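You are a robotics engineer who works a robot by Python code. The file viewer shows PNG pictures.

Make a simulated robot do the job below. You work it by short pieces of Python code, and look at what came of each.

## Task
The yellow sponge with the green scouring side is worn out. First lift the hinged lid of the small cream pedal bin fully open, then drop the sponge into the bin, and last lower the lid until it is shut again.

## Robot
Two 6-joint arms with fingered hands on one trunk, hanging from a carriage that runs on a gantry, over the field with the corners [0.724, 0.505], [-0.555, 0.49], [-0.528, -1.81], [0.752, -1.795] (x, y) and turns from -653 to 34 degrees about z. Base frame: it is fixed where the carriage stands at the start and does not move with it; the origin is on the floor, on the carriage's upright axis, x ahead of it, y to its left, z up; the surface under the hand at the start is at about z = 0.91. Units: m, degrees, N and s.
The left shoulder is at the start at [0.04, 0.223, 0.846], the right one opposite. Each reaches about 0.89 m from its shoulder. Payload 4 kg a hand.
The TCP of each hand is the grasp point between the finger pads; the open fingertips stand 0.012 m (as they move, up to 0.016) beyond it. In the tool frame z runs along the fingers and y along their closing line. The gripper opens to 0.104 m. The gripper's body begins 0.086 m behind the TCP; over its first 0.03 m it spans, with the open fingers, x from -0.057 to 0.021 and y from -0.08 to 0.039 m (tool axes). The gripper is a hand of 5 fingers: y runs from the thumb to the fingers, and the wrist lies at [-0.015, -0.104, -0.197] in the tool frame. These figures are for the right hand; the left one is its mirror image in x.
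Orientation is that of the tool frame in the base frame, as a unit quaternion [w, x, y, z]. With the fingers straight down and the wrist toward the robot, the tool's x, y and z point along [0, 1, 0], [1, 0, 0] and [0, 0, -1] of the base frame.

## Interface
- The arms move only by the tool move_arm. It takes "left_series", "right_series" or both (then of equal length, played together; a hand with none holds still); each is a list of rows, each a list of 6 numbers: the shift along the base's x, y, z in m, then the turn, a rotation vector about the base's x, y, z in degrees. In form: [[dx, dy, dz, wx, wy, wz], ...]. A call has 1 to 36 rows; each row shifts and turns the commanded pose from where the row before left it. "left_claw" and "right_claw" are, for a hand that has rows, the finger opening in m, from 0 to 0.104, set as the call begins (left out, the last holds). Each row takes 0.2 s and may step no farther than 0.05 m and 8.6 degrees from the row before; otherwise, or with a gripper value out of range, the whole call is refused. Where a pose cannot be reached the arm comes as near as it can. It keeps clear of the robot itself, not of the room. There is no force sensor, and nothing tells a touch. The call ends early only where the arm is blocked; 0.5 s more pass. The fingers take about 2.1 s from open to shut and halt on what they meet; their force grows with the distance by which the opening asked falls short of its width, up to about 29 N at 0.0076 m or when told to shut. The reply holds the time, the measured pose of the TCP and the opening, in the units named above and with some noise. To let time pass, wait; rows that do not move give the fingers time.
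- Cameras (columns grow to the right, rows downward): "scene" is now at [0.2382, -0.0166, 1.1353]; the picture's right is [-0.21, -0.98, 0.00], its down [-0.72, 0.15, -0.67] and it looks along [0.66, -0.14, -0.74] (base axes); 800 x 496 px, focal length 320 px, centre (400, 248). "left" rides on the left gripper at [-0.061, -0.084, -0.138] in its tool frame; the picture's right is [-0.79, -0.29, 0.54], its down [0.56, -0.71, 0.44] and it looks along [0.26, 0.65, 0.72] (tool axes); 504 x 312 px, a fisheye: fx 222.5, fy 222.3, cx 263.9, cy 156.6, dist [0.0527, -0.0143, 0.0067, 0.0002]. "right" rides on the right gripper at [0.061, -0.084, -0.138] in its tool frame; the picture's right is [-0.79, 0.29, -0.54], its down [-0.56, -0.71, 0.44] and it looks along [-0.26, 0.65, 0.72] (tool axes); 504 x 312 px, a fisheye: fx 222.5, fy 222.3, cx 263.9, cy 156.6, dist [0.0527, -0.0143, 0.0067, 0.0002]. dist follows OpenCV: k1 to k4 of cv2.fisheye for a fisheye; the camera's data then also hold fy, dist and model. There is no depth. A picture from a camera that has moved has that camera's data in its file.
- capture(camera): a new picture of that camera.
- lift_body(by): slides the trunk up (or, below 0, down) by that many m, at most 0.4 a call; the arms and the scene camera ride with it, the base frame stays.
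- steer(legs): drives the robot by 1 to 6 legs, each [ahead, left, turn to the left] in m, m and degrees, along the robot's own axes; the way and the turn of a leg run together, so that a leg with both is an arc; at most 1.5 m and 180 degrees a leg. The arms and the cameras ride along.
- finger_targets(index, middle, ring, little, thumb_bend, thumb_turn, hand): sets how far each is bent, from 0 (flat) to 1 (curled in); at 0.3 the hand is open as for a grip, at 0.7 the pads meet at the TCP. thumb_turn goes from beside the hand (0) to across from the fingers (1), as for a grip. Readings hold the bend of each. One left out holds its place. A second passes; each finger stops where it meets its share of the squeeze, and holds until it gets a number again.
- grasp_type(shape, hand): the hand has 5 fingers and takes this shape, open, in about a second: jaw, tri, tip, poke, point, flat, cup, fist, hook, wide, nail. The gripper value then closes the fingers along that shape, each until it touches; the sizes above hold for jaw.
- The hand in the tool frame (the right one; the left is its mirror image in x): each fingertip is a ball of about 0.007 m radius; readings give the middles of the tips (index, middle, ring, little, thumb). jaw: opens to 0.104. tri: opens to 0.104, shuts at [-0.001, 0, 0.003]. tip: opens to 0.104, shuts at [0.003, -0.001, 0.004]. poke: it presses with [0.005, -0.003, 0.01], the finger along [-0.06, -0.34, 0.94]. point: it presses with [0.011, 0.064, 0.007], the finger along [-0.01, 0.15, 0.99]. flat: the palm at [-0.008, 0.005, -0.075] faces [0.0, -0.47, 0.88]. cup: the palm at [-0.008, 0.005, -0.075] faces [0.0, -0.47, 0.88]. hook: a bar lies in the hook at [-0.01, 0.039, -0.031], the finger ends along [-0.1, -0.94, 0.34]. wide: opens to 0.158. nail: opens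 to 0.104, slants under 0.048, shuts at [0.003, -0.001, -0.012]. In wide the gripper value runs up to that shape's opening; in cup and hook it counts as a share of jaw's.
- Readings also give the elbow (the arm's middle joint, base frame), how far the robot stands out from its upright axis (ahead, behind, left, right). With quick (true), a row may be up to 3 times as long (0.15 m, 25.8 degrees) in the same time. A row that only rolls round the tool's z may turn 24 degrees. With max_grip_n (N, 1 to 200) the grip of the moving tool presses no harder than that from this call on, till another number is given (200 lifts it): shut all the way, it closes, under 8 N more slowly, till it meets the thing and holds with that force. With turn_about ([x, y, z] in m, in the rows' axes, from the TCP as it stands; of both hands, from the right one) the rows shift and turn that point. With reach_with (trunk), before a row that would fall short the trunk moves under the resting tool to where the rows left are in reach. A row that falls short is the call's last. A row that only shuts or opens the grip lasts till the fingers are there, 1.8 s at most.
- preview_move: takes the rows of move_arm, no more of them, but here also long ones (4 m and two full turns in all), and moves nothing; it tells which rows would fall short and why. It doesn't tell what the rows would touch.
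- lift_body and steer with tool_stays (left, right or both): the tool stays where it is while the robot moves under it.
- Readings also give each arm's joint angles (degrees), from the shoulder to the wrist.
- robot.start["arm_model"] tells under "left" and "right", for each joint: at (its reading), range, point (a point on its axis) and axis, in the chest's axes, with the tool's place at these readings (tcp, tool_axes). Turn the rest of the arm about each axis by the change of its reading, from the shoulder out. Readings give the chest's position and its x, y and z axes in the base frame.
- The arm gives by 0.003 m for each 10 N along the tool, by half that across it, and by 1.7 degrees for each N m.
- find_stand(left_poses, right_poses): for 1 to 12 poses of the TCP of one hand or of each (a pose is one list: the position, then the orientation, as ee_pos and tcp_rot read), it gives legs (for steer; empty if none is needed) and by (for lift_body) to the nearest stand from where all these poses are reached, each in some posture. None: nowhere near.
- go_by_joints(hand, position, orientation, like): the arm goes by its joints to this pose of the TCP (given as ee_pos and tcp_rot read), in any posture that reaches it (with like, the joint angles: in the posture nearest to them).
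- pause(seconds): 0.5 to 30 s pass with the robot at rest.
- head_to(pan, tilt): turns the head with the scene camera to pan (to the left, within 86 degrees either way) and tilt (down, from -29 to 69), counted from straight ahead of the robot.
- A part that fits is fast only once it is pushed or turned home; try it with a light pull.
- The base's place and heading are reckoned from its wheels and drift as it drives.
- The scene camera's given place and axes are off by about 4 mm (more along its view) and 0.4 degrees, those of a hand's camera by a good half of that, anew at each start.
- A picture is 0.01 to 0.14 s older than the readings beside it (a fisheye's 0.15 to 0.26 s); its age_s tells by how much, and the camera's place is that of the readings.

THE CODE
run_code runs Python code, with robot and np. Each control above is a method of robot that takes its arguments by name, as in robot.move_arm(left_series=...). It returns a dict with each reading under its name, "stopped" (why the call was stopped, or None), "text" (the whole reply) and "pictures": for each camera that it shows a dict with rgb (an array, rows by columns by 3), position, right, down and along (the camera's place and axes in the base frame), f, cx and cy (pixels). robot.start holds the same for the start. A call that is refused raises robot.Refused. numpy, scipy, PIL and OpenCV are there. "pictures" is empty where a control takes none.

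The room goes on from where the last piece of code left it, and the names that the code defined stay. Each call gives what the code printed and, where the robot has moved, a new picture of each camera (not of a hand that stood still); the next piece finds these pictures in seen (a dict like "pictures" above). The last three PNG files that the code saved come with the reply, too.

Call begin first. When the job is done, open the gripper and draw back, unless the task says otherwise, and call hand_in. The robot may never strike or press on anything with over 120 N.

Request:
begin()

```text
The code runs in /workdir/runs/start0.
clock: 0.0
left_ee_pos: [0.5817, 0.2254, 1.1325]
left_tcp_rot: [-0.001, 0.707, 0.707, 0.0]
left_finger_gap: 0.1036
left_shape: jaw
left_bend: [0.3, 0.3, 0.3, 0.3, 0.3, 0.98]
left_fingertips: [[-0.0109, 0.0578, 0.003], [0.01, 0.0591, 0.004], [0.0308, 0.0588, -0.0003], [0.0554, 0.0543, -0.0184], [-0.0003, -0.0591, 0.0018]]
left_joint angles: [125.2, -4.1, 0.0, 26.9, -0.2, -115.2, 4.0]
left_elbow: [0.3024, 0.1981, 1.0679]
right_ee_pos: [0.5919, -0.1944, 1.132]
right_tcp_rot: [0.0, 0.708, 0.707, 0.0]
right_finger_gap: 0.1035
right_shape: jaw
right_bend: [0.3, 0.3, 0.3, 0.3, 0.3, 0.98]
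right_fingertips: [[0.011, 0.0579, 0.0034], [-0.0106, 0.0583, 0.004], [-0.0309, 0.0586, 0.0004], [-0.0549, 0.0545, -0.018], [0.0, -0.0593, 0.0017]]
right_joint angles: [135.3, -6.6, 0.0, 4.2, 1.0, -102.4, 6.8]
right_elbow: [0.2582, -0.1837, 1.11]
trunk travel left (down, up): [-0.179, 0.621]
robot x, y, heading: [0.0011, -0.0027, -0.1]
stands out: [0.668, 0.094, 0.287, 0.285]
chest position: [0.0003, -0.0005, 0.847]
chest axes: [[1.0, 0.0, 0.0], [0.0, 1.0, 0.0], [0.0, 0.0, 1.0]]
head pan, tilt: [-12.0, 47.7]
at 0 s; pictures: scene, right, left
```

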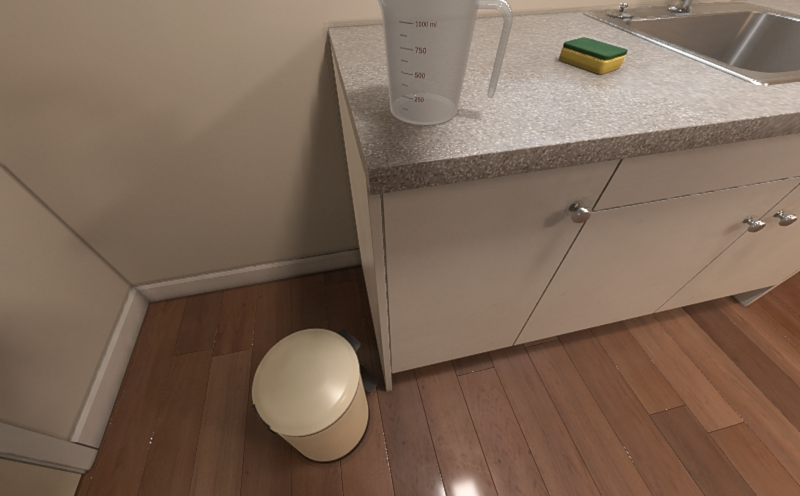

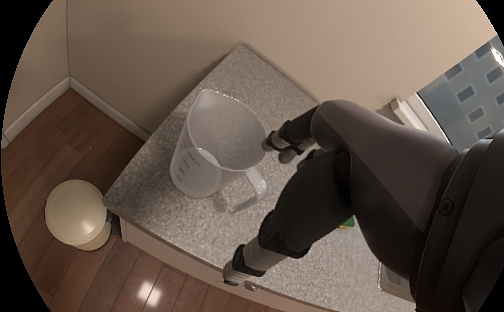

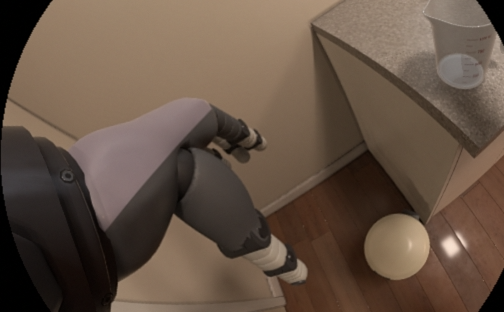

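```python
import json, pprint
from PIL import Image
s=robot.start
print(s.keys())
pprint.pprint(s['arm_model'])
for k,p in s['pictures'].items():
    print(k,{a:b for a,b in p.items() if a!='rgb'})
im=Image.fromarray(s['pictures']['scene']['rgb'])
im.crop((230,300,410,480)).resize((900,900),Image.LANCZOS).save('a.png')
```

```text
dict_keys(['stopped', 'text', 'clock', 'left_ee_pos', 'left_tcp_rot', 'left_finger_gap', 'left_shape', 'left_bend', 'left_fingertips', 'left_joint angles', 'left_elbow', 'right_ee_pos', 'right_tcp_rot', 'right_finger_gap', 'right_shape', 'right_bend', 'right_fingertips', 'right_joint angles', 'right_elbow', 'trunk travel left (down, up)', 'robot x, y, heading', 'stands out', 'chest position', 'chest axes', 'head pan, tilt', 'pictures', 'arm_model'])
{'left': {'at': [125.15, -4.12, 0.0, 26.92, -0.15, -115.17, 4.05],
          'axis': [[0.0, -1.0, 0.0],
                   [-0.5757, 0.0, 0.8176],
                   [0.0, 0.0, 0.0],
                   [-0.0588, -0.9974, -0.0414],
                   [-0.4665, 0.0641, -0.8822],
                   [-0.0564, -0.9975, -0.0426],
                   [-0.6005, -0.0002, 0.7996]],
          'point': [[0.04, 0.1524, 0.0],
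                    [0.04, 0.223, 0.0],
                    [0.1242, 0.2156, 0.0593],
                    [0.3032, 0.1983, 0.2224],
                    [0.376, 0.1909, 0.2954],
                    [0.4775, 0.2399, 0.4833],
                    [0.5106, 0.2399, 0.4394]],
          'range': [[-66.0, 170.0],
                    [-23.0, 147.0],
                    [0.0, 0.0],
                    [2.0, 144.0],
                    [-164.0, 164.0],
                    [-115.0, 115.0],
                    [-172.0, 172.0]],
          'slides': [False, False, False, False, False, False, False],
          'tcp': [0.5817, 0.2249, 0.2859],
          'tool_axes': [[0.0, 1.0, 0.0003],
                        [1.0, 0.0, -0.0016],
                        [-0.0016, 0.0003, -1.0]]},
 'right': {'at': [135.29, -6.63, 0.0, 4.18, 0.98, -102.41, 6.78],
           'axis': [[0.0, -1.0, 0.0],
                    [0.7107, 0.0, -0.7035],
                    [0.0, 0.0, 0.0],
                    [0.0813, -0.9933, 0.0821],
                    [0.6451, 0.1152, 0.7553],
                    [0.0943, -0.993, 0.071],
                    [0.6018, 0.0001, -0.7986]],
           'point': [[0.04, -0.1523, 0.0],
                     [0.04, -0.223, 0.0],
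                     [0.1121, -0.2111, 0.0729],
                     [0.259, -0.1832, 0.2642],
                     [0.3457, -0.1716, 0.3192],
                     [0.4871, -0.2095, 0.4823],
                     [0.5202, -0.2095, 0.4384]],
           'range': [[-66.0, 170.0],
                     [-23.0, 147.0],
                     [0.0, 0.0],
                     [2.0, 144.0],
                     [-164.0, 164.0],
                     [-115.0, 115.0],
                     [-172.0, 172.0]],
           'slides': [False, False, False, False, False, False, False],
           'tcp': [0.5916, -0.1945, 0.2851],
           'tool_axes': [[-0.0001, 1.0, 0.0001],
                         [1.0, 0.0001, 0.0],
                         [0.0, 0.0001, -1.0]]}}
scene {'position': array([ 0.2382, -0.0166,  1.1353]), 'right': array([-0.2081, -0.9781,  0.    ]), 'down': array([-0.7229,  0.1538, -0.6736]), 'along': array([ 0.6588, -0.1402, -0.7391]), 'f': 319.5, 'cx': 400.0, 'cy': 248.0, 'age_s': 0.022}
right {'position': array([ 0.5065, -0.1329,  1.269 ]), 'right': array([ 0.289 , -0.7887,  0.5427]), 'down': array([-0.7053, -0.5588, -0.4364]), 'along': array([ 0.6474, -0.2567, -0.7177]), 'f': 222.5, 'cx': 263.9, 'cy': 156.6, 'fy': 222.3, 'dist': array([ 0.0527, -0.0143,  0.0067,  0.0002]), 'model': 'fisheye', 'age_s': 0.192}
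left {'position': array([0.4968, 0.1631, 1.2701]), 'right': array([-0.29  , -0.7892, -0.5413]), 'down': array([-0.7072,  0.5579, -0.4343]), 'along': array([ 0.6448,  0.2568, -0.72  ]), 'f': 222.5, 'cx': 263.9, 'cy': 156.6, 'fy': 222.3, 'dist': array([ 0.0527, -0.0143,  0.0067,  0.0002]), 'model': 'fisheye', 'age_s': 0.223}
at 0 s; pictures: a.png
```

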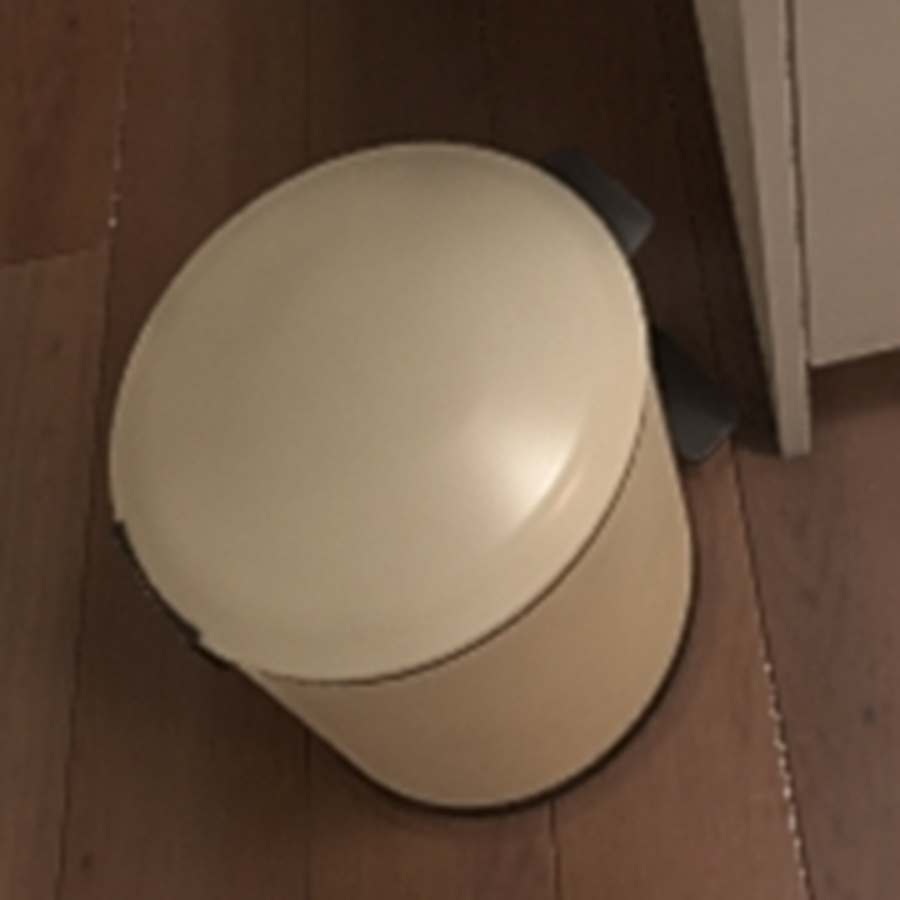

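```python
import cv2
from scipy.spatial.transform import Rotation as Rot
np.set_printoptions(precision=4,suppress=True,linewidth=150)
def ray(p,u,v):
    if p.get('model')=='fisheye':
        K=np.array([[p['f'],0,p['cx']],[0,p['fy'],p['cy']],[0,0,1.]])
        x=(u-p['cx'])/p['f']; y=(v-p['cy'])/p['fy']; td=np.hypot(x,y); t=td; k=p['dist']
        for _ in range(30):
            t=td/(1+k[0]*t**2+k[1]*t**4+k[2]*t**6+k[3]*t**8)
        d=np.array([np.sin(t)*x/max(td,1e-9),np.sin(t)*y/max(td,1e-9),np.cos(t)])
    else:
        d=np.array([(u-p['cx'])/p['f'],(v-p['cy'])/p['f'],1.])
    w=d[0]*p['right']+d[1]*p['down']+d[2]*p['along']
    return np.array(p['position']),w/np.linalg.norm(w)
def onz(p,u,v,z):
    o,d=ray(p,u,v); return o+d*(z-o[2])/d[2]
def proj(p,X):
    X=np.atleast_2d(X)-p['position']; c=np.stack([X@p['right'],X@p['down'],X@p['along']],1)
    if p.get('model')=='fisheye':
        r=np.hypot(c[:,0],c[:,1]); t=np.arctan2(r,c[:,2]); k=p['dist']
        td=t*(1+k[0]*t**2+k[1]*t**4+k[2]*t**6+k[3]*t**8)
        return np.stack([p['cx']+p['f']*td*c[:,0]/r,p['cy']+p['fy']*td*c[:,1]/r],1)
    return np.stack([p['cx']+p['f']*c[:,0]/c[:,2],p['cy']+p['f']*c[:,1]/c[:,2]],1)
def tri(*rs):
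    A=np.zeros((3,3));b=np.zeros(3)
    for o,d in rs:
        M=np.eye(3)-np.outer(d,d);A+=M;b+=M@o
    X=np.linalg.solve(A,b)
    return X,[round(float(np.linalg.norm(np.cross(X-o,d))),4) for o,d in rs]
def crop(p,box,name,scale=None,gain=1.0):
    a=np.clip(p['rgb'].astype(float)*gain,0,255).astype(np.uint8)
    im=Image.fromarray(a).crop(box); 
    if scale is None: scale=900//max(box[2]-box[0],box[3]-box[1])
    im.resize((im.width*scale,im.height*scale),Image.BICUBIC).save(name); return scale
P0=s['pictures']
sc=P0['scene']
print('counter corner',tri(ray(sc,369,170),ray(P0['right'],103,198),ray(P0['left'],476,148)))
print('counter back corner',tri(ray(sc,328,29),ray(P0['right'],243,43),ray(P0['left'],311,23)))
print('lid centre',tri(ray(sc,306,380),ray(P0['right'],76,212),ray(P0['left'],397,246)))
print('bin bottom',onz(sc,325,462,0),onz(sc,369,415,0), 'pedal',onz(sc,375,385,0.02))
print('wall corner',onz(sc,150,302,0),onz(sc,360,264,0),onz(sc,93,470,0), onz(sc,388,390,0))
print('sponge',onz(sc,595,47,0.94))
crop(P0['right'],(30,160,150,280),'a.png');crop(P0['left'],(340,185,460,305),'b.png');crop(sc,(540,10,660,100),'c.png')
```

```text
counter corner (array([ 0.5752, -0.0477,  0.907 ]), [0.0022, 0.0009, 0.0023])
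counter back corner (array([ 1.1806, -0.0397,  0.9145]), [0.0045, 0.0042, 0.0027])
lid centre (array([0.5705, 0.1424, 0.3388]), [0.0067, 0.0024, 0.0045])
bin bottom [0.4513 0.1669 0.    ] [0.5515 0.0199 0.    ] pedal [ 0.6343 -0.0141  0.02  ]
wall corner [1.1692 0.8501 0.    ] [ 1.1911 -0.0314  0.    ] [0.5734 0.8359 0.    ] [ 0.6157 -0.055   0.    ]
sponge [ 0.8492 -0.5331  0.94  ]
at 0 s; pictures: a.png, b.png, c.png
```

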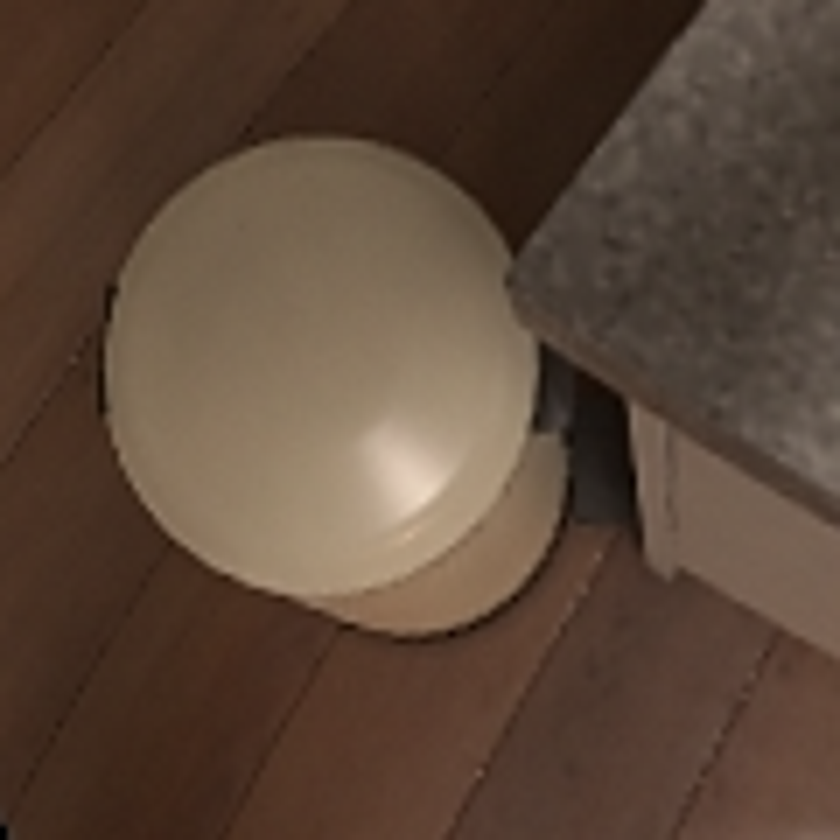

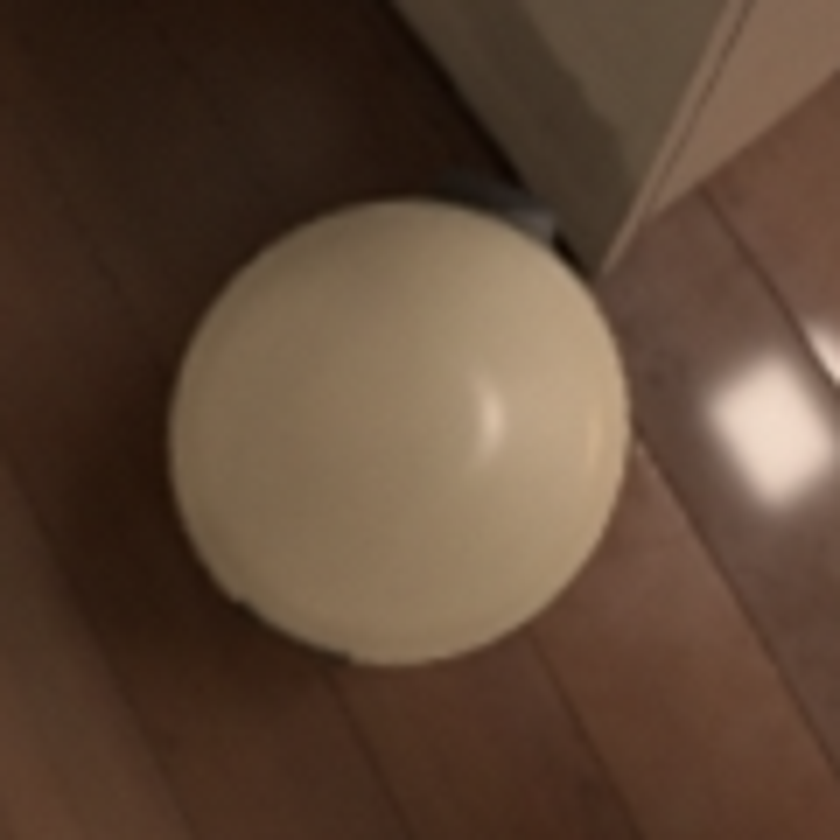

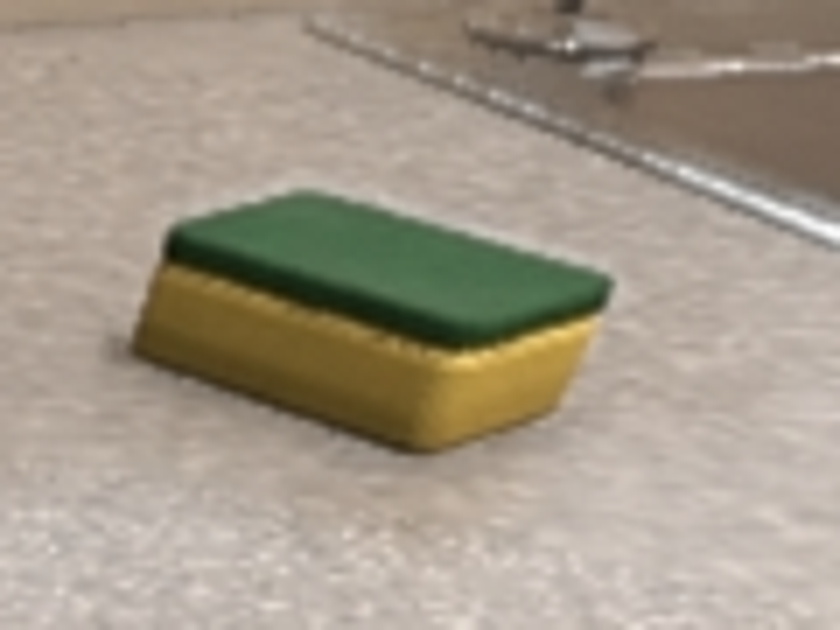

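```python
views=[]
for pan,tilt in [(60,35),(-60,30),(15,60)]:
    r=robot.head_to(pan=pan,tilt=tilt)
    c=robot.capture(camera='scene')
    p=c['pictures']['scene']; views.append(p)
    print(p['position'],p['along'])
for i,p in enumerate(views): Image.fromarray(p['rgb']).save(f'v{i}.png')
print(c['text'])
```

```text
[0.2046 0.0771 1.154 ] [ 0.4104  0.7086 -0.574 ]
[ 0.2059 -0.0792  1.162 ] [ 0.4346 -0.7494 -0.4995]
[0.225  0.0175 1.1194] [ 0.4837  0.1303 -0.8655]
taken
at 6 s; pictures: scene, v0.png, v1.png, v2.png
```

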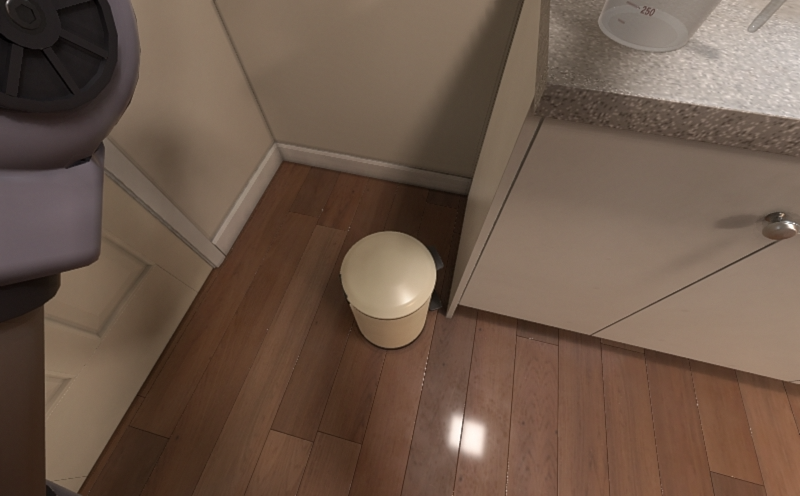

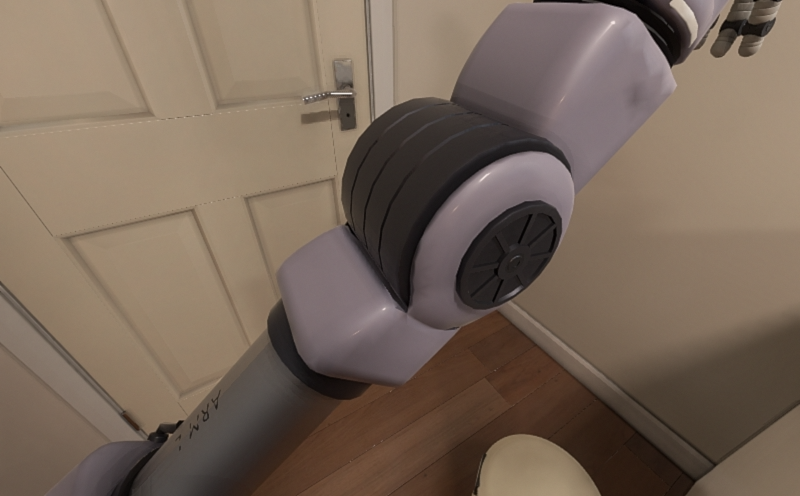

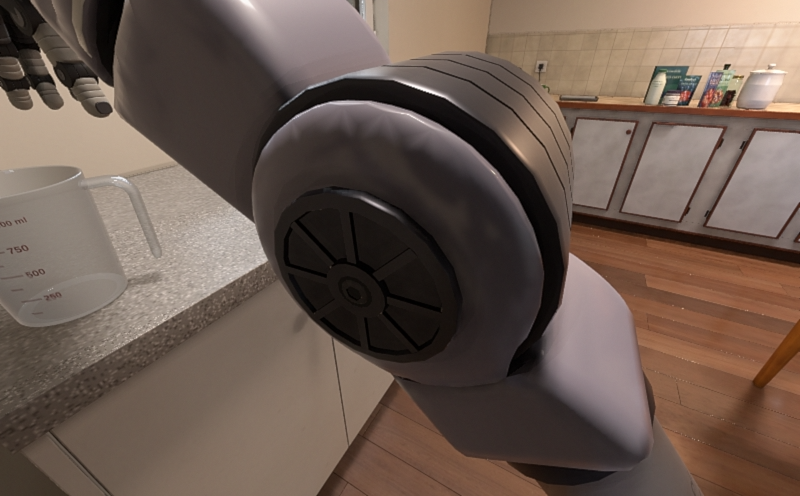

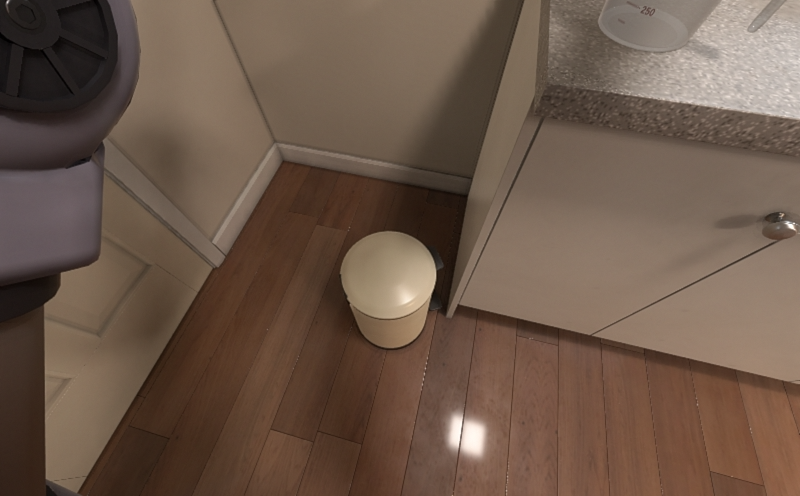

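```python
from scipy.optimize import least_squares
AM=s['arm_model']
def fk(h,q):
    m=AM[h]; R=np.eye(3); t=np.zeros(3); pts=[]
    for i in range(7):
        a=np.array(m['axis'][i]); p=np.array(m['point'][i]); pts.append(R@p+t)
        if np.linalg.norm(a)<.5: continue
        Ri=Rot.from_rotvec(a/np.linalg.norm(a)*np.radians(q[i]-m['at'][i])).as_matrix()
        t=t+R@(p-Ri@p); R=R@Ri
    return R@np.array(m['tcp'])+t, R@np.array(m['tool_axes']).T, np.array(pts)
for h in ['left','right']:
    print(fk(h,[0,0,0,0,0,0,0]))
# lid outline fit
from scipy import ndimage as ndi
p=views[2]
crop(p,(325,220,465,360),'a.png',gain=1.4)
crop(sc,(330,320,390,400),'b.png',gain=2)
```

```text
(array([ 0.0048,  0.2705, -0.8734]), array([[ 0.0002,  0.7987, -0.6018],
       [ 1.    , -0.0001,  0.0002],
       [ 0.    , -0.6018, -0.7987]]), array([[ 0.04  ,  0.1524,  0.    ],
       [ 0.04  ,  0.223 ,  0.    ],
       [ 0.04  ,  0.223 , -0.1033],
       [ 0.0703,  0.223 , -0.3441],
       [ 0.0401,  0.2229, -0.443 ],
       [ 0.0401,  0.2855, -0.6529],
       [ 0.0402,  0.2855, -0.7079]]))
(array([ 0.0048, -0.2705, -0.8734]), array([[-0.    ,  0.7986, -0.6019],
       [ 1.    ,  0.0001,  0.0002],
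       [ 0.0002, -0.6019, -0.7986]]), array([[ 0.04  , -0.1523,  0.    ],
       [ 0.04  , -0.223 ,  0.    ],
       [ 0.04  , -0.223 , -0.1032],
       [ 0.0702, -0.2229, -0.3441],
       [ 0.04  , -0.223 , -0.443 ],
       [ 0.04  , -0.2855, -0.653 ],
       [ 0.04  , -0.2855, -0.708 ]]))
at 6 s; pictures: a.png, b.png
```

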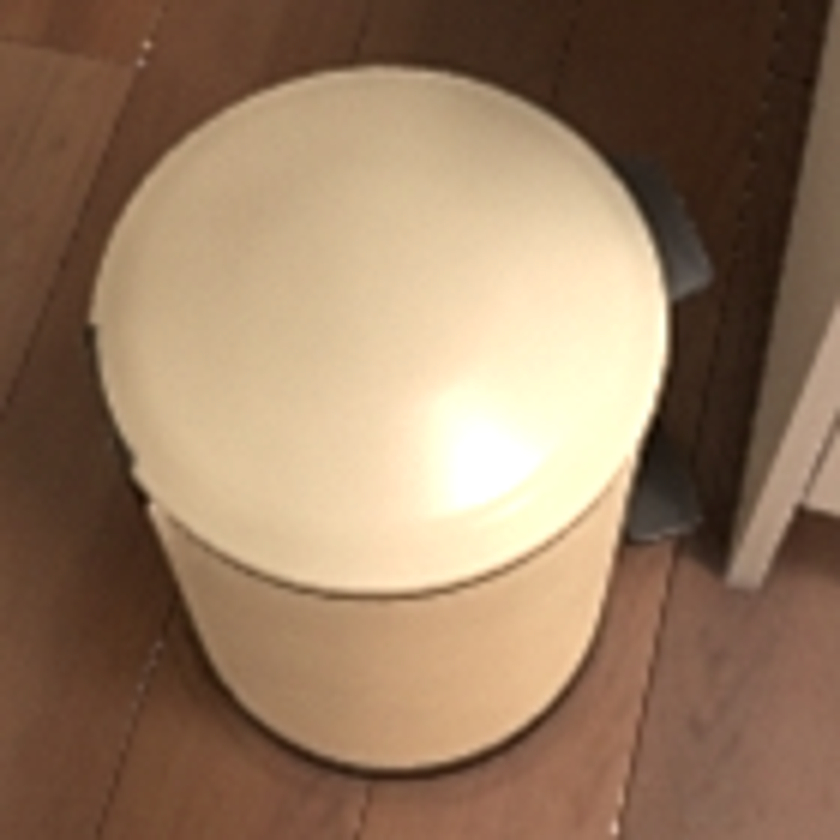

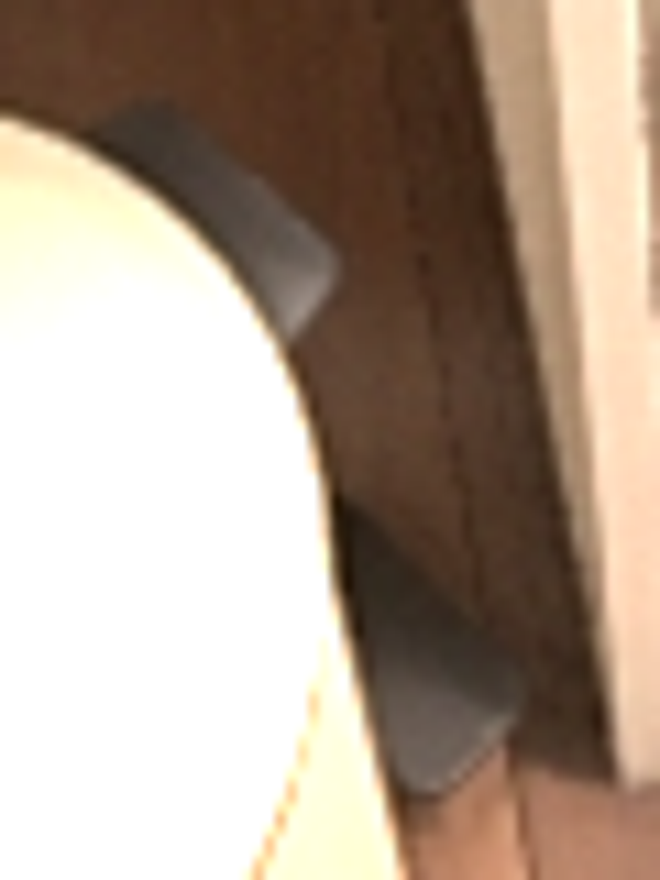

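```python
def cp(pts,x0,y0,k): return [(x0+(a+.5)/k-.5,y0+(b+.5)/k-.5) for a,b in pts]
base2=cp([(225,680),(260,722),(320,760),(390,776),(460,765),(530,730),(580,670)],325,220,6)
seam2=cp([(190,530),(250,570),(310,590),(370,597),(440,590),(510,565),(580,515),(630,455),(668,330),(92,330)],325,220,6)
base0=cp([(350,760),(400,800),(470,815),(540,795),(620,740),(680,660),(697,580)],230,300,5)
seam0=cp([(270,673),(340,684),(420,670),(500,625),(570,560),(620,480),(645,400)],230,300,5)
def res(x):
    c=x[:2];rb,rl,zl=x[2:]
    o=[]
    for p,b,sm in [(views[2],base2,seam2),(sc,base0,seam0)]:
        o+=[np.linalg.norm(onz(p,u,v,0)[:2]-c)-rb for u,v in b]
        o+=[np.linalg.norm(onz(p,u,v,zl)[:2]-c)-rl for u,v in sm]
    return o
f=least_squares(res,[.56,.14,.11,.11,.3]);print(f.x,np.abs(f.fun).max())
zl=f.x[4]
for q in cp([(650,157),(714,280),(675,300),(612,160),(88,325),(133,465)],325,220,6): print(onz(views[2],*q,zl+.005))
for q in cp([(160,97),(343,265),(290,342),(95,135)],330,320,11): print(onz(sc,*q,zl+.005))
```

```text
[0.577  0.1457 0.1257 0.1286 0.342 ] 0.003864751561379526
[0.6877 0.0465 0.347 ]
[0.6323 0.0052 0.347 ]
[0.6179 0.0201 0.347 ]
[0.6815 0.0633 0.347 ]
[0.5378 0.2697 0.347 ]
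[0.4807 0.2279 0.347 ]
[0.6837 0.0438 0.347 ]
[0.6304 0.0052 0.347 ]
[0.6138 0.0199 0.347 ]
[0.6767 0.0604 0.347 ]
at 6 s; pictures: none, as the robot has not moved
```

```python
ST={}
def upd(r):
    ST.update({k:v for k,v in r.items() if k not in('pictures','text')})
    if r.get('stopped'): print('STOPPED:',r['stopped'])
    return r
def q2R(q): return Rot.from_quat([q[1],q[2],q[3],q[0]]).as_matrix()
def R2q(R):
    q=Rot.from_matrix(R).as_quat(); return [float(q[3]),float(q[0]),float(q[1]),float(q[2])]
def pose(h): return np.array(ST[h+'_ee_pos']),q2R(ST[h+'_tcp_rot'])
def show():
    for k in ['clock','left_ee_pos','left_tcp_rot','left_joint angles','left_elbow','left_finger_gap','right_ee_pos','right_tcp_rot','right_joint angles','right_elbow','right_finger_gap','robot x, y, heading','chest position','trunk travel left (down, up)','stands out']: print(k,ST[k])
def cap(c): return robot.capture(camera=c)['pictures'][c]
upd(robot.lift_body(by=0.3))
upd(robot.head_to(pan=-10,tilt=30))
show()
```

```text
clock 11.3
left_ee_pos [0.5821, 0.2239, 1.4314]
left_tcp_rot [-0.001, 0.707, 0.707, 0.0]
left_joint angles [125.3, -4.1, 0.0, 26.6, -0.1, -115.0, 4.0]
left_elbow [0.3038, 0.1992, 1.371]
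left_finger_gap 0.1036
right_ee_pos [0.5928, -0.1951, 1.4298]
right_tcp_rot [0.0, 0.708, 0.707, 0.0]
right_joint angles [135.2, -6.6, 0.0, 4.2, 1.0, -102.4, 6.8]
right_elbow [0.259, -0.1837, 1.408]
right_finger_gap 0.1035
robot x, y, heading [0.0011, -0.0027, -0.1]
chest position [-0.0004, 0.0006, 1.146]
trunk travel left (down, up) [-0.479, 0.321]
stands out [0.668, 0.094, 0.288, 0.285]
at 11 s; pictures: scene, right, left
```

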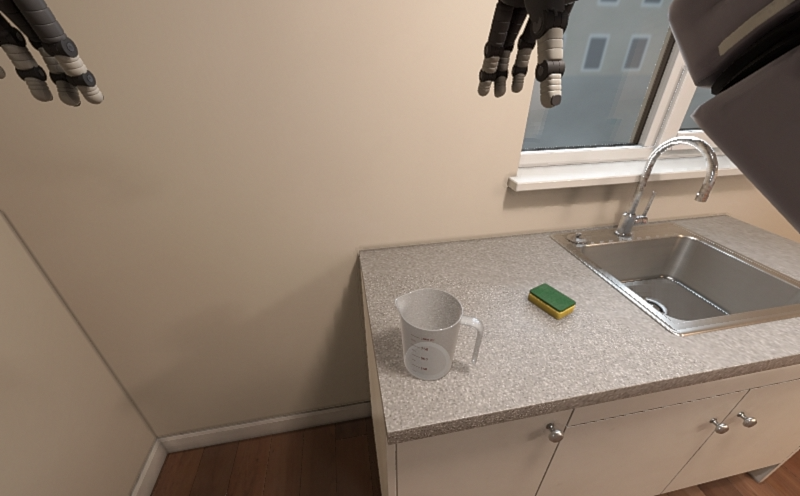

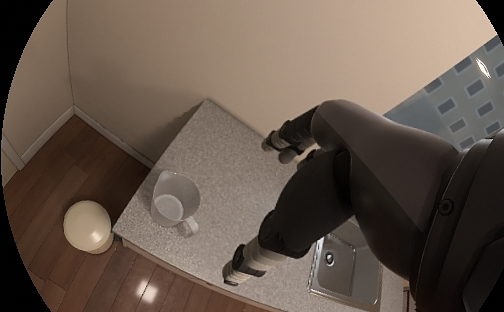

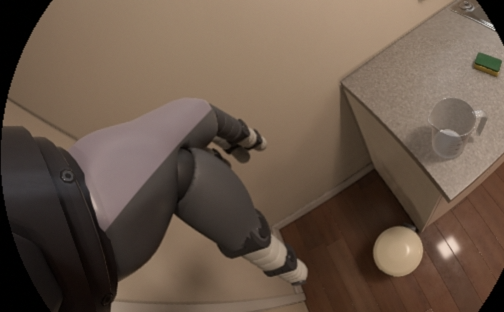

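```python
S1=seen['scene']; P1=dict(seen)
crop(S1,(515,270,590,330),'a.png',scale=12)
def greenmask(p,box):
    a=p['rgb'].astype(int); m=(a[...,1]>a[...,0]+12)&(a[...,1]>a[...,2]+8)
    mm=np.zeros_like(m); mm[box[1]:box[3],box[0]:box[2]]=True
    return m&mm
for p,box in [(S1,(515,270,590,330)),(sc,(540,10,660,100))]:
    m=greenmask(p,box); vs,us=np.nonzero(m)
    pts=np.array([onz(p,u,v,0.94)[:2] for u,v in zip(us,vs)],np.float32)
    print(cv2.minAreaRect(pts),us.mean(),vs.mean())
```

```text
((0.8269475102424622, -0.5151393413543701), (0.09482601284980774, 0.06622250378131866), 21.06928253173828) 552.5519591141397 296.78875638841566
((0.849601149559021, -0.5315576195716858), (0.1046944260597229, 0.08100429177284241), 20.56648826599121) 595.6866764275256 47.54904831625183
at 11 s; pictures: a.png
```

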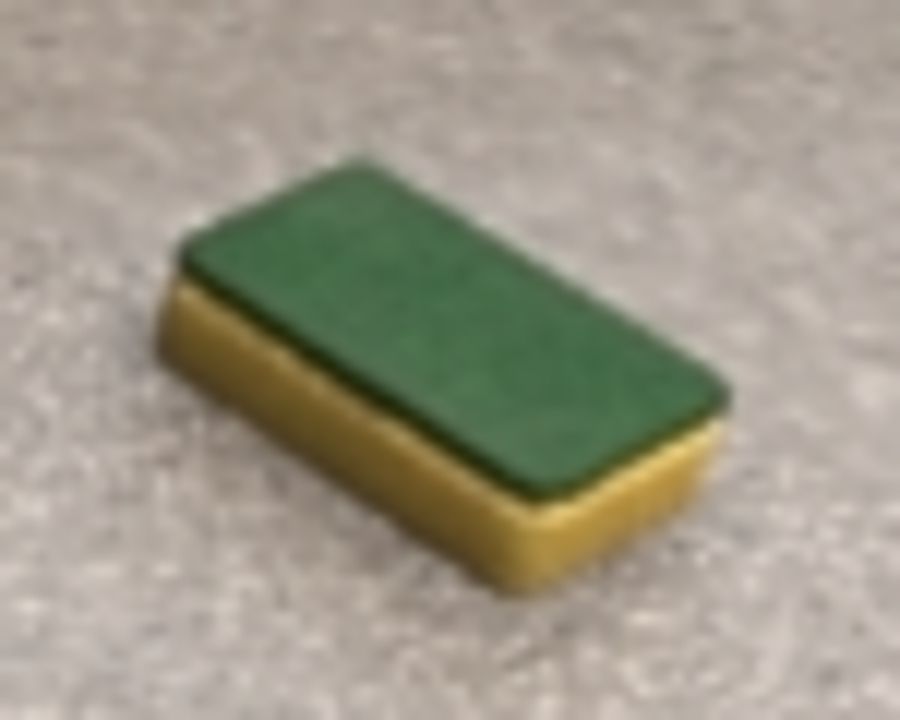

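```python
print(tri(ray(S1,552.55,296.8),ray(sc,595.7,47.5)))
IDX=[0,1,3,4,5,6]
def Rz(a): return Rot.from_euler('z',a,degrees=True).as_matrix()
def ik(h,pos,R,base,q0=None,n=12,seed=0):
    # base=(x,y,heading,chest z)
    Rb=Rz(base[2]); o=np.array([base[0],base[1],base[3]])
    pl=Rb.T@(np.array(pos)-o); Rl=Rb.T@R
    rg=np.array(AM[h]['range'])[IDX]; rng=np.random.default_rng(seed); sols=[]
    def full(x):
        q=np.zeros(7);q[IDX]=x;return q
    def res(x):
        t,Rr,_=fk(h,full(x)); return np.r_[t-pl,0.2*Rot.from_matrix(Rr@Rl.T).as_rotvec()]
    starts=[np.clip(np.array(q0)[IDX],rg[:,0]+.01,rg[:,1]-.01)] if q0 is not None else [rng.uniform(rg[:,0],rg[:,1]) for _ in range(n)]
    for x0 in starts:
        f=least_squares(res,x0,bounds=(rg[:,0],rg[:,1]),max_nfev=60,x_scale=50)
        e=np.linalg.norm(f.fun); q=full(f.x)
        if (e<2e-3 or q0 is not None) and not any(np.abs(q-s_[0]).max()<3 for s_ in sols):
            sols.append((q,e,(Rb@fk(h,q)[2].T).T+o))
    return sols
def down(yaw,tilt=0):
    y=np.array([np.cos(np.radians(yaw)),np.sin(np.radians(yaw)),0]); z=np.array([0,0,-1.]); t=np.radians(tilt)
    y2=np.cos(t)*y+np.sin(t)*z; z2=np.cos(t)*z-np.sin(t)*y
    return np.stack([np.cross(y2,z2),y2,z2],1)
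import time; t0=time.time()
for base in [(0.25,-0.1,-20,1.35),(0.3,-0.1,-30,1.35),(0.3,-0.15,-30,1.45)]:
    print(base)
    for z in [0.93,1.1]:
        for q,e,pts in ik('right',(0.82,-0.51,z),down(-69),base,n=6): print('  ',z,q.round(0),pts[3],pts[5])
print(time.time()-t0)
```

```text
(array([ 0.8129, -0.5052,  0.9506]), [0.0007, 0.0007])
(0.25, -0.1, -20, 1.35)
   0.93 [  40.   -5.    0.   64.  147.   81. -130.] [ 0.452  -0.3772  1.1081] [ 0.7686 -0.4178  1.1272]
   1.1 [  49.   -6.    0.   79.  147.  102. -142.] [ 0.4865 -0.3841  1.1502] [ 0.7686 -0.4178  1.2972]
(0.3, -0.1, -30, 1.35)
   0.93 [  36.  -15.    0.   69.  142.   79. -136.] [ 0.4579 -0.3456  1.0987] [ 0.7686 -0.4178  1.1272]
   1.1 [  46.  -18.    0.   84.  140.   99. -149.] [ 0.4966 -0.3499  1.1421] [ 0.7686 -0.4178  1.2972]
(0.3, -0.15, -30, 1.45)
   0.93 [  34.  -18.    0.   52.  135.   66. -123.] [ 0.4584 -0.3757  1.1973] [ 0.7686 -0.4178  1.1272]
   1.1 [  35.  -23.    0.   81.  135.   88. -142.] [ 0.469  -0.3497  1.2077] [ 0.7686 -0.4205  1.2976]
2.8237900733947754
at 11 s; pictures: none, as the robot has not moved
```

```python
def basenow():
    c=ST['chest position']; return (c[0],c[1],ST['robot x, y, heading'][2],c[2])
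def interp(p0,R0,p1,R1,step=0.03,ang=6.):
    rv=Rot.from_matrix(R1@R0.T).as_rotvec(); n=max(1,int(np.ceil(max(np.linalg.norm(p1-p0)/step,np.degrees(np.linalg.norm(rv))/ang))))
    return [(p0+(p1-p0)*k/n,Rot.from_rotvec(rv*k/n).as_matrix()@R0) for k in range(1,n+1)]
def sim(h,path,base,q0,every=3):
    q=np.array(q0,float); out=[]
    for i,(p,R) in enumerate(path):
        q,e,pts=ik(h,p,R,base,q0=q)[0]; out.append((q,e,pts))
        if every and (i%every==0 or i==len(path)-1): print(i,p.round(3),q.round(0),round(e,4),'elb',pts[3].round(3),'wr',pts[5].round(3))
    return out
def fkw(h,q,base):
    t,R,pts=fk(h,q); Rb=Rz(base[2]); o=np.array([base[0],base[1],base[3]])
    return Rb@t+o,Rb@R
base=(0.2,-0.1,-15,1.30)
q0=ST['right_joint angles']; p0,R0=fkw('right',q0,base); print(p0, fkw('left',ST['left_joint angles'],base)[0])
path=interp(p0,R0,np.array([0.816,-0.507,1.1]),down(-69))+interp(np.array([0.816,-0.507,1.1]),down(-69),np.array([0.816,-0.507,0.93]),down(-69))
o=sim('right',path,base,q0)
```

```text
[ 0.7215 -0.4413  1.5844] [ 0.8203 -0.0333  1.5861]
0 [ 0.727 -0.445  1.556] [ 134.   -7.    0.    2.   -1. -101.    9.] 0.0107 elb [ 0.41  -0.344  1.558] wr [ 0.636 -0.43   1.762]
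3 [ 0.744 -0.457  1.47 ] [ 126.   -8.    0.    2.   -7. -100.   17.] 0.0389 elb [ 0.444 -0.346  1.523] wr [ 0.694 -0.432  1.697]
6 [ 0.76  -0.468  1.385] [117.  -9.   0.   2. -13. -98.  27.] 0.0579 elb [ 0.475 -0.348  1.48 ] wr [ 0.745 -0.433  1.618]
9 [ 0.777 -0.48   1.299] [108. -10.   0.   2. -20. -95.  38.] 0.0664 elb [ 0.499 -0.349  1.432] wr [ 0.787 -0.43   1.529]
12 [ 0.794 -0.492  1.214] [ 98. -11.   0.   2. -26. -91.  51.] 0.0641 elb [ 0.516 -0.349  1.38 ] wr [ 0.816 -0.426  1.434]
15 [ 0.81  -0.503  1.128] [ 89. -11.   0.   2. -32. -85.  64.] 0.0511 elb [ 0.525 -0.349  1.326] wr [ 0.829 -0.422  1.336]
18 [ 0.816 -0.507  1.043] [ 81. -11.   0.   2. -36. -79.  72.] 0.043 elb [ 0.525 -0.349  1.276] wr [ 0.828 -0.42   1.244]
21 [ 0.816 -0.507  0.958] [ 73. -11.   0.   2. -40. -70.  78.] 0.0341 elb [ 0.518 -0.349  1.228] wr [ 0.814 -0.417  1.155]
22 [ 0.816 -0.507  0.93 ] [ 70. -11.   0.   2. -41. -67.  80.] 0.0292 elb [ 0.514 -0.349  1.212] wr [ 0.807 -0.416  1.126]
at 11 s; pictures: none, as the robot has not moved
```

```python
def goto_base(x,y,hd,**kw):
    bx,by,bh=ST['robot x, y, heading']
    d=Rz(-bh)@np.array([x-bx,y-by,0]); legs=[]
    if np.hypot(d[0],d[1])>0.003: legs.append([float(d[0]),float(d[1]),0])
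    if abs(hd-bh)>0.3: legs.append([0,0,float(hd-bh)])
    r=upd(robot.steer(legs=legs,**kw)); print(ST['robot x, y, heading']); return r
upd(robot.lift_body(by=0.17))
goto_base(0.22,-0.1,-15)
upd(robot.head_to(pan=-15,tilt=48))
show()
base=basenow()
path=[(np.array([0.816,-0.507,z]),down(-69)) for z in np.linspace(1.15,0.93,6)]
o=sim('right',path,base,[50,-15,0,70,-30,-90,60],every=1)
```

```text
[0.2206, -0.0943, -14.9]
clock 17.9
left_ee_pos [0.8381, -0.0284, 1.6028]
left_tcp_rot [-0.001, 0.792, 0.61, -0.001]
left_joint angles [125.4, -4.1, 0.0, 26.5, -0.1, -115.0, 4.0]
left_elbow [0.5619, 0.0198, 1.5399]
left_finger_gap 0.1038
right_ee_pos [0.7407, -0.4359, 1.6014]
right_tcp_rot [0.001, 0.793, 0.61, 0.001]
right_joint angles [134.9, -6.6, 0.0, 5.1, 0.9, -102.9, 6.8]
right_elbow [0.4235, -0.3372, 1.5772]
right_finger_gap 0.1033
robot x, y, heading [0.2206, -0.0943, -14.9]
chest position [0.2194, -0.0961, 1.3147]
trunk travel left (down, up) [-0.648, 0.152]
stands out [0.668, 0.094, 0.288, 0.285]
0 [ 0.816 -0.507  1.15 ] [  61.  -12.    0.   62.  -40. -101.   48.] 0.0 elb [ 0.517 -0.33   1.176] wr [ 0.765 -0.415  1.347]
1 [ 0.816 -0.507  1.106] [ 56. -12.   0.  62. -40. -97.  50.] 0.0 elb [ 0.505 -0.327  1.152] wr [ 0.765 -0.415  1.303]
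2 [ 0.816 -0.507  1.062] [ 52. -12.   0.  61. -40. -93.  53.] 0.0 elb [ 0.494 -0.325  1.132] wr [ 0.765 -0.415  1.259]
3 [ 0.816 -0.507  1.018] [ 49. -12.   0.  59. -40. -88.  56.] 0.0 elb [ 0.483 -0.323  1.115] wr [ 0.765 -0.415  1.215]
4 [ 0.816 -0.507  0.974] [ 46. -12.   0.  56. -40. -83.  59.] 0.0 elb [ 0.474 -0.323  1.103] wr [ 0.765 -0.415  1.171]
5 [ 0.816 -0.507  0.93 ] [ 44. -11.   0.  50. -41. -78.  63.] 0.0 elb [ 0.467 -0.325  1.095] wr [ 0.765 -0.415  1.127]
at 18 s; pictures: scene, right, left
```

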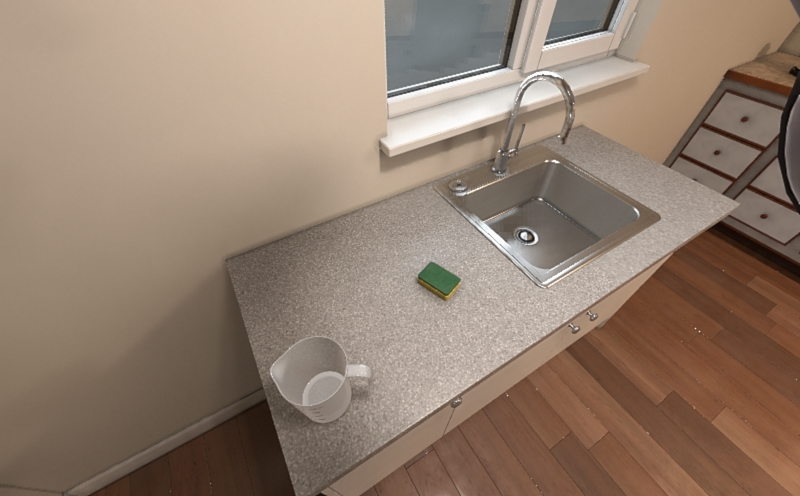

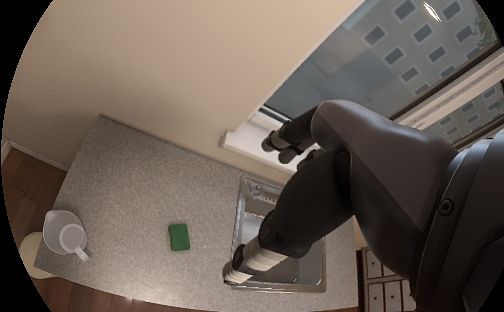

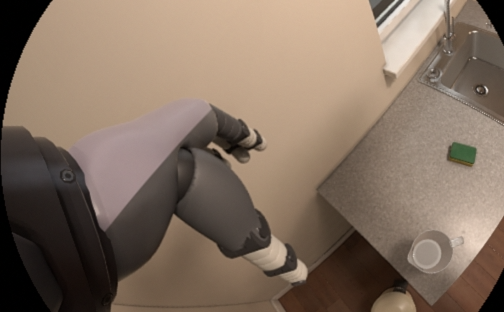

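```python
P2=dict(seen)
def gc(p,box):
    m=greenmask(p,box); vs,us=np.nonzero(m); return us.mean(),vs.mean(),us,vs
rs=[]
for p,box in [(P2['scene'],(410,250,470,310)),(P2['right'],(160,215,200,260)),(P2['left'],(440,135,485,175))]:
    u,v,us,vs=gc(p,box); rs.append(ray(p,u,v))
    pts=np.array([onz(p,a,b,0.944)[:2] for a,b in zip(us,vs)],np.float32); print(cv2.minAreaRect(pts))
print(tri(*rs), tri(rs[0],ray(sc,595.7,47.5)))
print('jug handle',tri(ray(P2['scene'],368,372),ray(S1,478,322)))
r=upd(robot.go_by_joints(hand='right',position=[0.816,-0.507,1.16],orientation=R2q(down(-69)),like=[61,-12,0,62,-40,-101,48]))
show()
```

```text
((0.8215374946594238, -0.5083379149436951), (0.09302812814712524, 0.06372706592082977), 20.79916000366211)
((0.8211432695388794, -0.5063663125038147), (0.08984033763408661, 0.060807131230831146), 20.693798065185547)
((0.82583087682724, -0.5070194602012634), (0.09056007862091064, 0.06004280596971512), 20.215839385986328)
(array([ 0.8234, -0.5089,  0.9393]), [0.0019, 0.0023, 0.0024]) (array([ 0.816 , -0.5059,  0.9499]), [0.0008, 0.0008])
jug handle (array([ 0.6511, -0.2308,  1.0571]), [0.0023, 0.0023])
clock 20.8
left_ee_pos [0.8381, -0.0284, 1.6028]
left_tcp_rot [-0.001, 0.792, 0.61, -0.001]
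left_joint angles [124.8, -4.1, 0.0, 27.5, -0.2, -115.4, 4.0]
left_elbow [0.5642, 0.0199, 1.5362]
left_finger_gap 0.1038
right_ee_pos [0.8152, -0.5069, 1.1595]
right_tcp_rot [0.002, 0.984, 0.18, 0.002]
right_joint angles [61.4, -12.2, 0.0, 62.0, -39.6, -101.5, 48.0]
right_elbow [0.5165, -0.3313, 1.1837]
right_finger_gap 0.1033
robot x, y, heading [0.2206, -0.0943, -14.9]
chest position [0.2195, -0.096, 1.3165]
trunk travel left (down, up) [-0.648, 0.152]
stands out [0.736, 0.094, 0.288, 0.331]
at 21 s; pictures: scene, right
```

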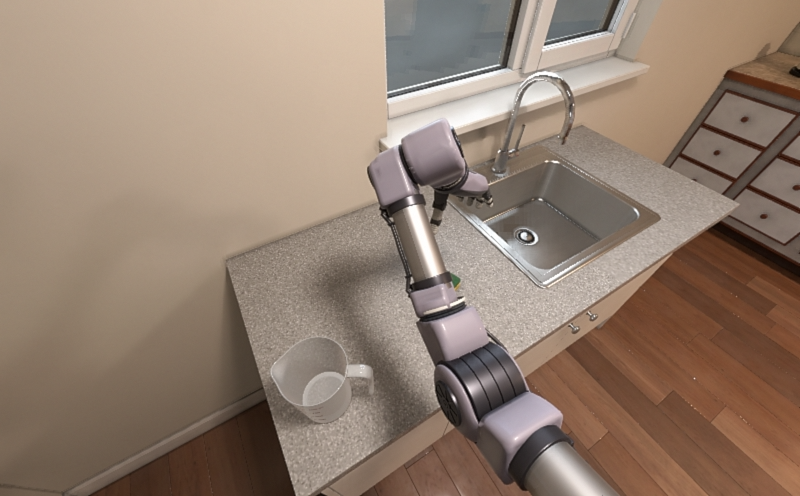

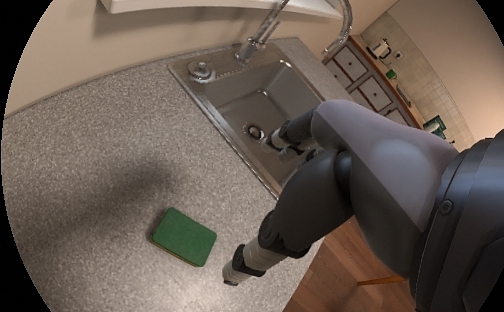

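```python
CMD={}
def rows_of(p0,R0,path):
    rows=[]
    for p,R in path:
        rows.append([float(v) for v in np.r_[p-p0,np.degrees(Rot.from_matrix(R@R0.T).as_rotvec())]]); p0,R0=p,R
    return rows
def follow(h,path,claw=None,**kw):
    r=None
    for i in range(0,len(path),36):
        p0,R0=pose(h); a={h+'_series':rows_of(p0,R0,path[i:i+36])}
        if claw is not None: a[h+'_claw']=claw
        r=upd(robot.move_arm(**a,**kw))
        if r.get('stopped'): break
    p,R=pose(h); print(h,'at',p,'err',(p-path[-1][0]).round(4),round(np.degrees(Rot.from_matrix(R@path[-1][1].T).magnitude()),2),'q',ST[h+'_joint angles'],'gap',ST[h+'_finger_gap'])
    return r
def move(h,p,R=None,step=0.025,ang=5.,claw=None,**kw):
    p0,R0=pose(h)
    if R is None: R=R0
    return follow(h,interp(p0,R0,np.array(p,float),R,step,ang),claw,**kw)
pr=seen['right']; u,v,us,vs=gc(pr,(140,195,225,275))
print(tri(ray(pr,u,v),*rs), tri(ray(pr,u,v),rs[0]))
for z in [0.94,0.945]:
    pts=np.array([onz(pr,a,b,z)[:2] for a,b in zip(us,vs)],np.float32); print(cv2.minAreaRect(pts))
Rg=down(-69.3)
r=move('right',[0.822,-0.507,1.0],Rg)
print(r['text'])
```

```text
(array([ 0.8223, -0.5078,  0.9419]), [0.0013, 0.0019, 0.0014, 0.0032]) (array([ 0.8208, -0.5081,  0.9425]), [0.0008, 0.0008])
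((0.8200913667678833, -0.5092944502830505), (0.0923009067773819, 0.06287044286727905), 20.338369369506836)
((0.8203932046890259, -0.5078792572021484), (0.0910114124417305, 0.06199212744832039), 20.338376998901367)
right at [ 0.8231 -0.5073  1.0009] err [ 0.0011 -0.0003  0.0009] 0.46 q [49.2, -11.6, 0.0, 54.8, -39.6, -85.6, 58.1] gap 0.1033
clock: 22.7
left_ee_pos: [0.838, -0.0285, 1.6028]
left_tcp_rot: [-0.001, 0.792, 0.61, -0.001]
left_finger_gap: 0.1038
left_shape: jaw
left_bend: [0.3, 0.3, 0.3, 0.3, 0.3, 0.98]
left_fingertips: [[-0.0109, 0.0578, 0.003], [0.01, 0.0591, 0.004], [0.0308, 0.0588, -0.0003], [0.0554, 0.0543, -0.0184], [-0.0003, -0.0591, 0.0018]]
left_joint angles: [124.8, -4.1, 0.0, 27.5, -0.2, -115.4, 4.0]
left_elbow: [0.5642, 0.0199, 1.5362]
right_ee_pos: [0.8231, -0.5073, 1.0009]
right_tcp_rot: [-0.001, 0.983, 0.182, -0.003]
right_finger_gap: 0.1033
right_shape: jaw
right_bend: [0.3, 0.3, 0.3, 0.3, 0.3, 0.98]
right_fingertips: [[0.011, 0.0579, 0.0034], [-0.0106, 0.0583, 0.004], [-0.0309, 0.0586, 0.0004], [-0.0549, 0.0545, -0.018], [0.0, -0.0593, 0.0017]]
right_joint angles: [49.2, -11.6, 0.0, 54.8, -39.6, -85.6, 58.1]
right_elbow: [0.4859, -0.3287, 1.1168]
right joints allow a turn about the tool's z of: [30.0, -130.0]
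trunk travel left (down, up): [-0.648, 0.152]
robot x, y, heading: [0.2206, -0.0943, -14.9]
stands out: [0.743, 0.094, 0.287, 0.329]
chest position: [0.2194, -0.096, 1.3165]
chest axes: [[0.9665, -0.2567, 0.0], [0.2567, 0.9665, 0.0], [0.0, 0.0, 1.0]]
head pan, tilt: [-15.0, 48.0]
at 23 s; pictures: scene, right
```

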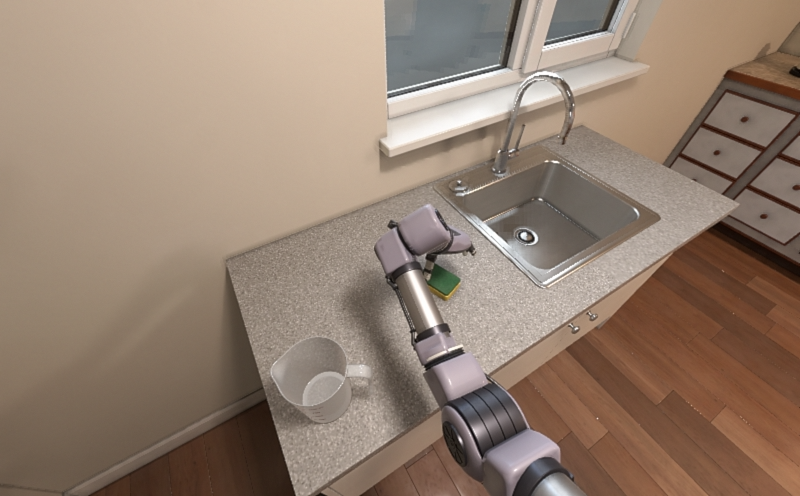

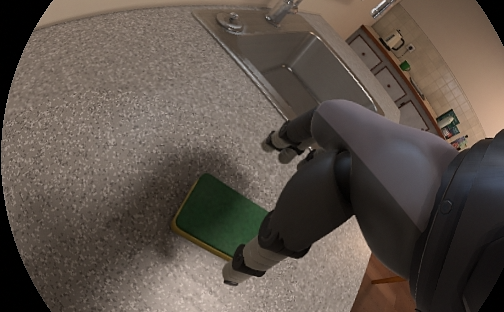

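```python
r=move('right',[0.8245,-0.5065,0.930],Rg,step=0.012)
r=upd(robot.move_arm(right_series=[[0]*6]*6,right_claw=0.0,max_grip_n=10))
print(ST['right_finger_gap'],ST['right_bend'],ST['right_fingertips'],ST['right_ee_pos'])
Image.fromarray(r['pictures']['right']['rgb']).save('a.png')
```

```text
right at [ 0.8238 -0.5076  0.9303] err [-0.0007 -0.0011  0.0003] 0.32 q [46.3, -10.9, 0.0, 46.5, -40.6, -76.1, 64.8] gap 0.1033
0.065 [0.32, 0.58, 0.59, 0.62, 0.45, 0.99] [[0.0109, 0.0554, 0.0039], [-0.0097, 0.0224, 0.0049], [-0.0275, 0.0211, 0.0011], [-0.0467, 0.0198, -0.012], [0.0003, -0.0429, 0.003]] [0.8239, -0.5076, 0.9306]
Traceback (most recent call last):
  File "code13", line 5, in <module>
    Image.fromarray(r['pictures']['right']['rgb']).save('a.png')
                    ~~~~~~~~~~~~~^^^^^^^^^
KeyError: 'right'
at 27 s; pictures: scene, right
```

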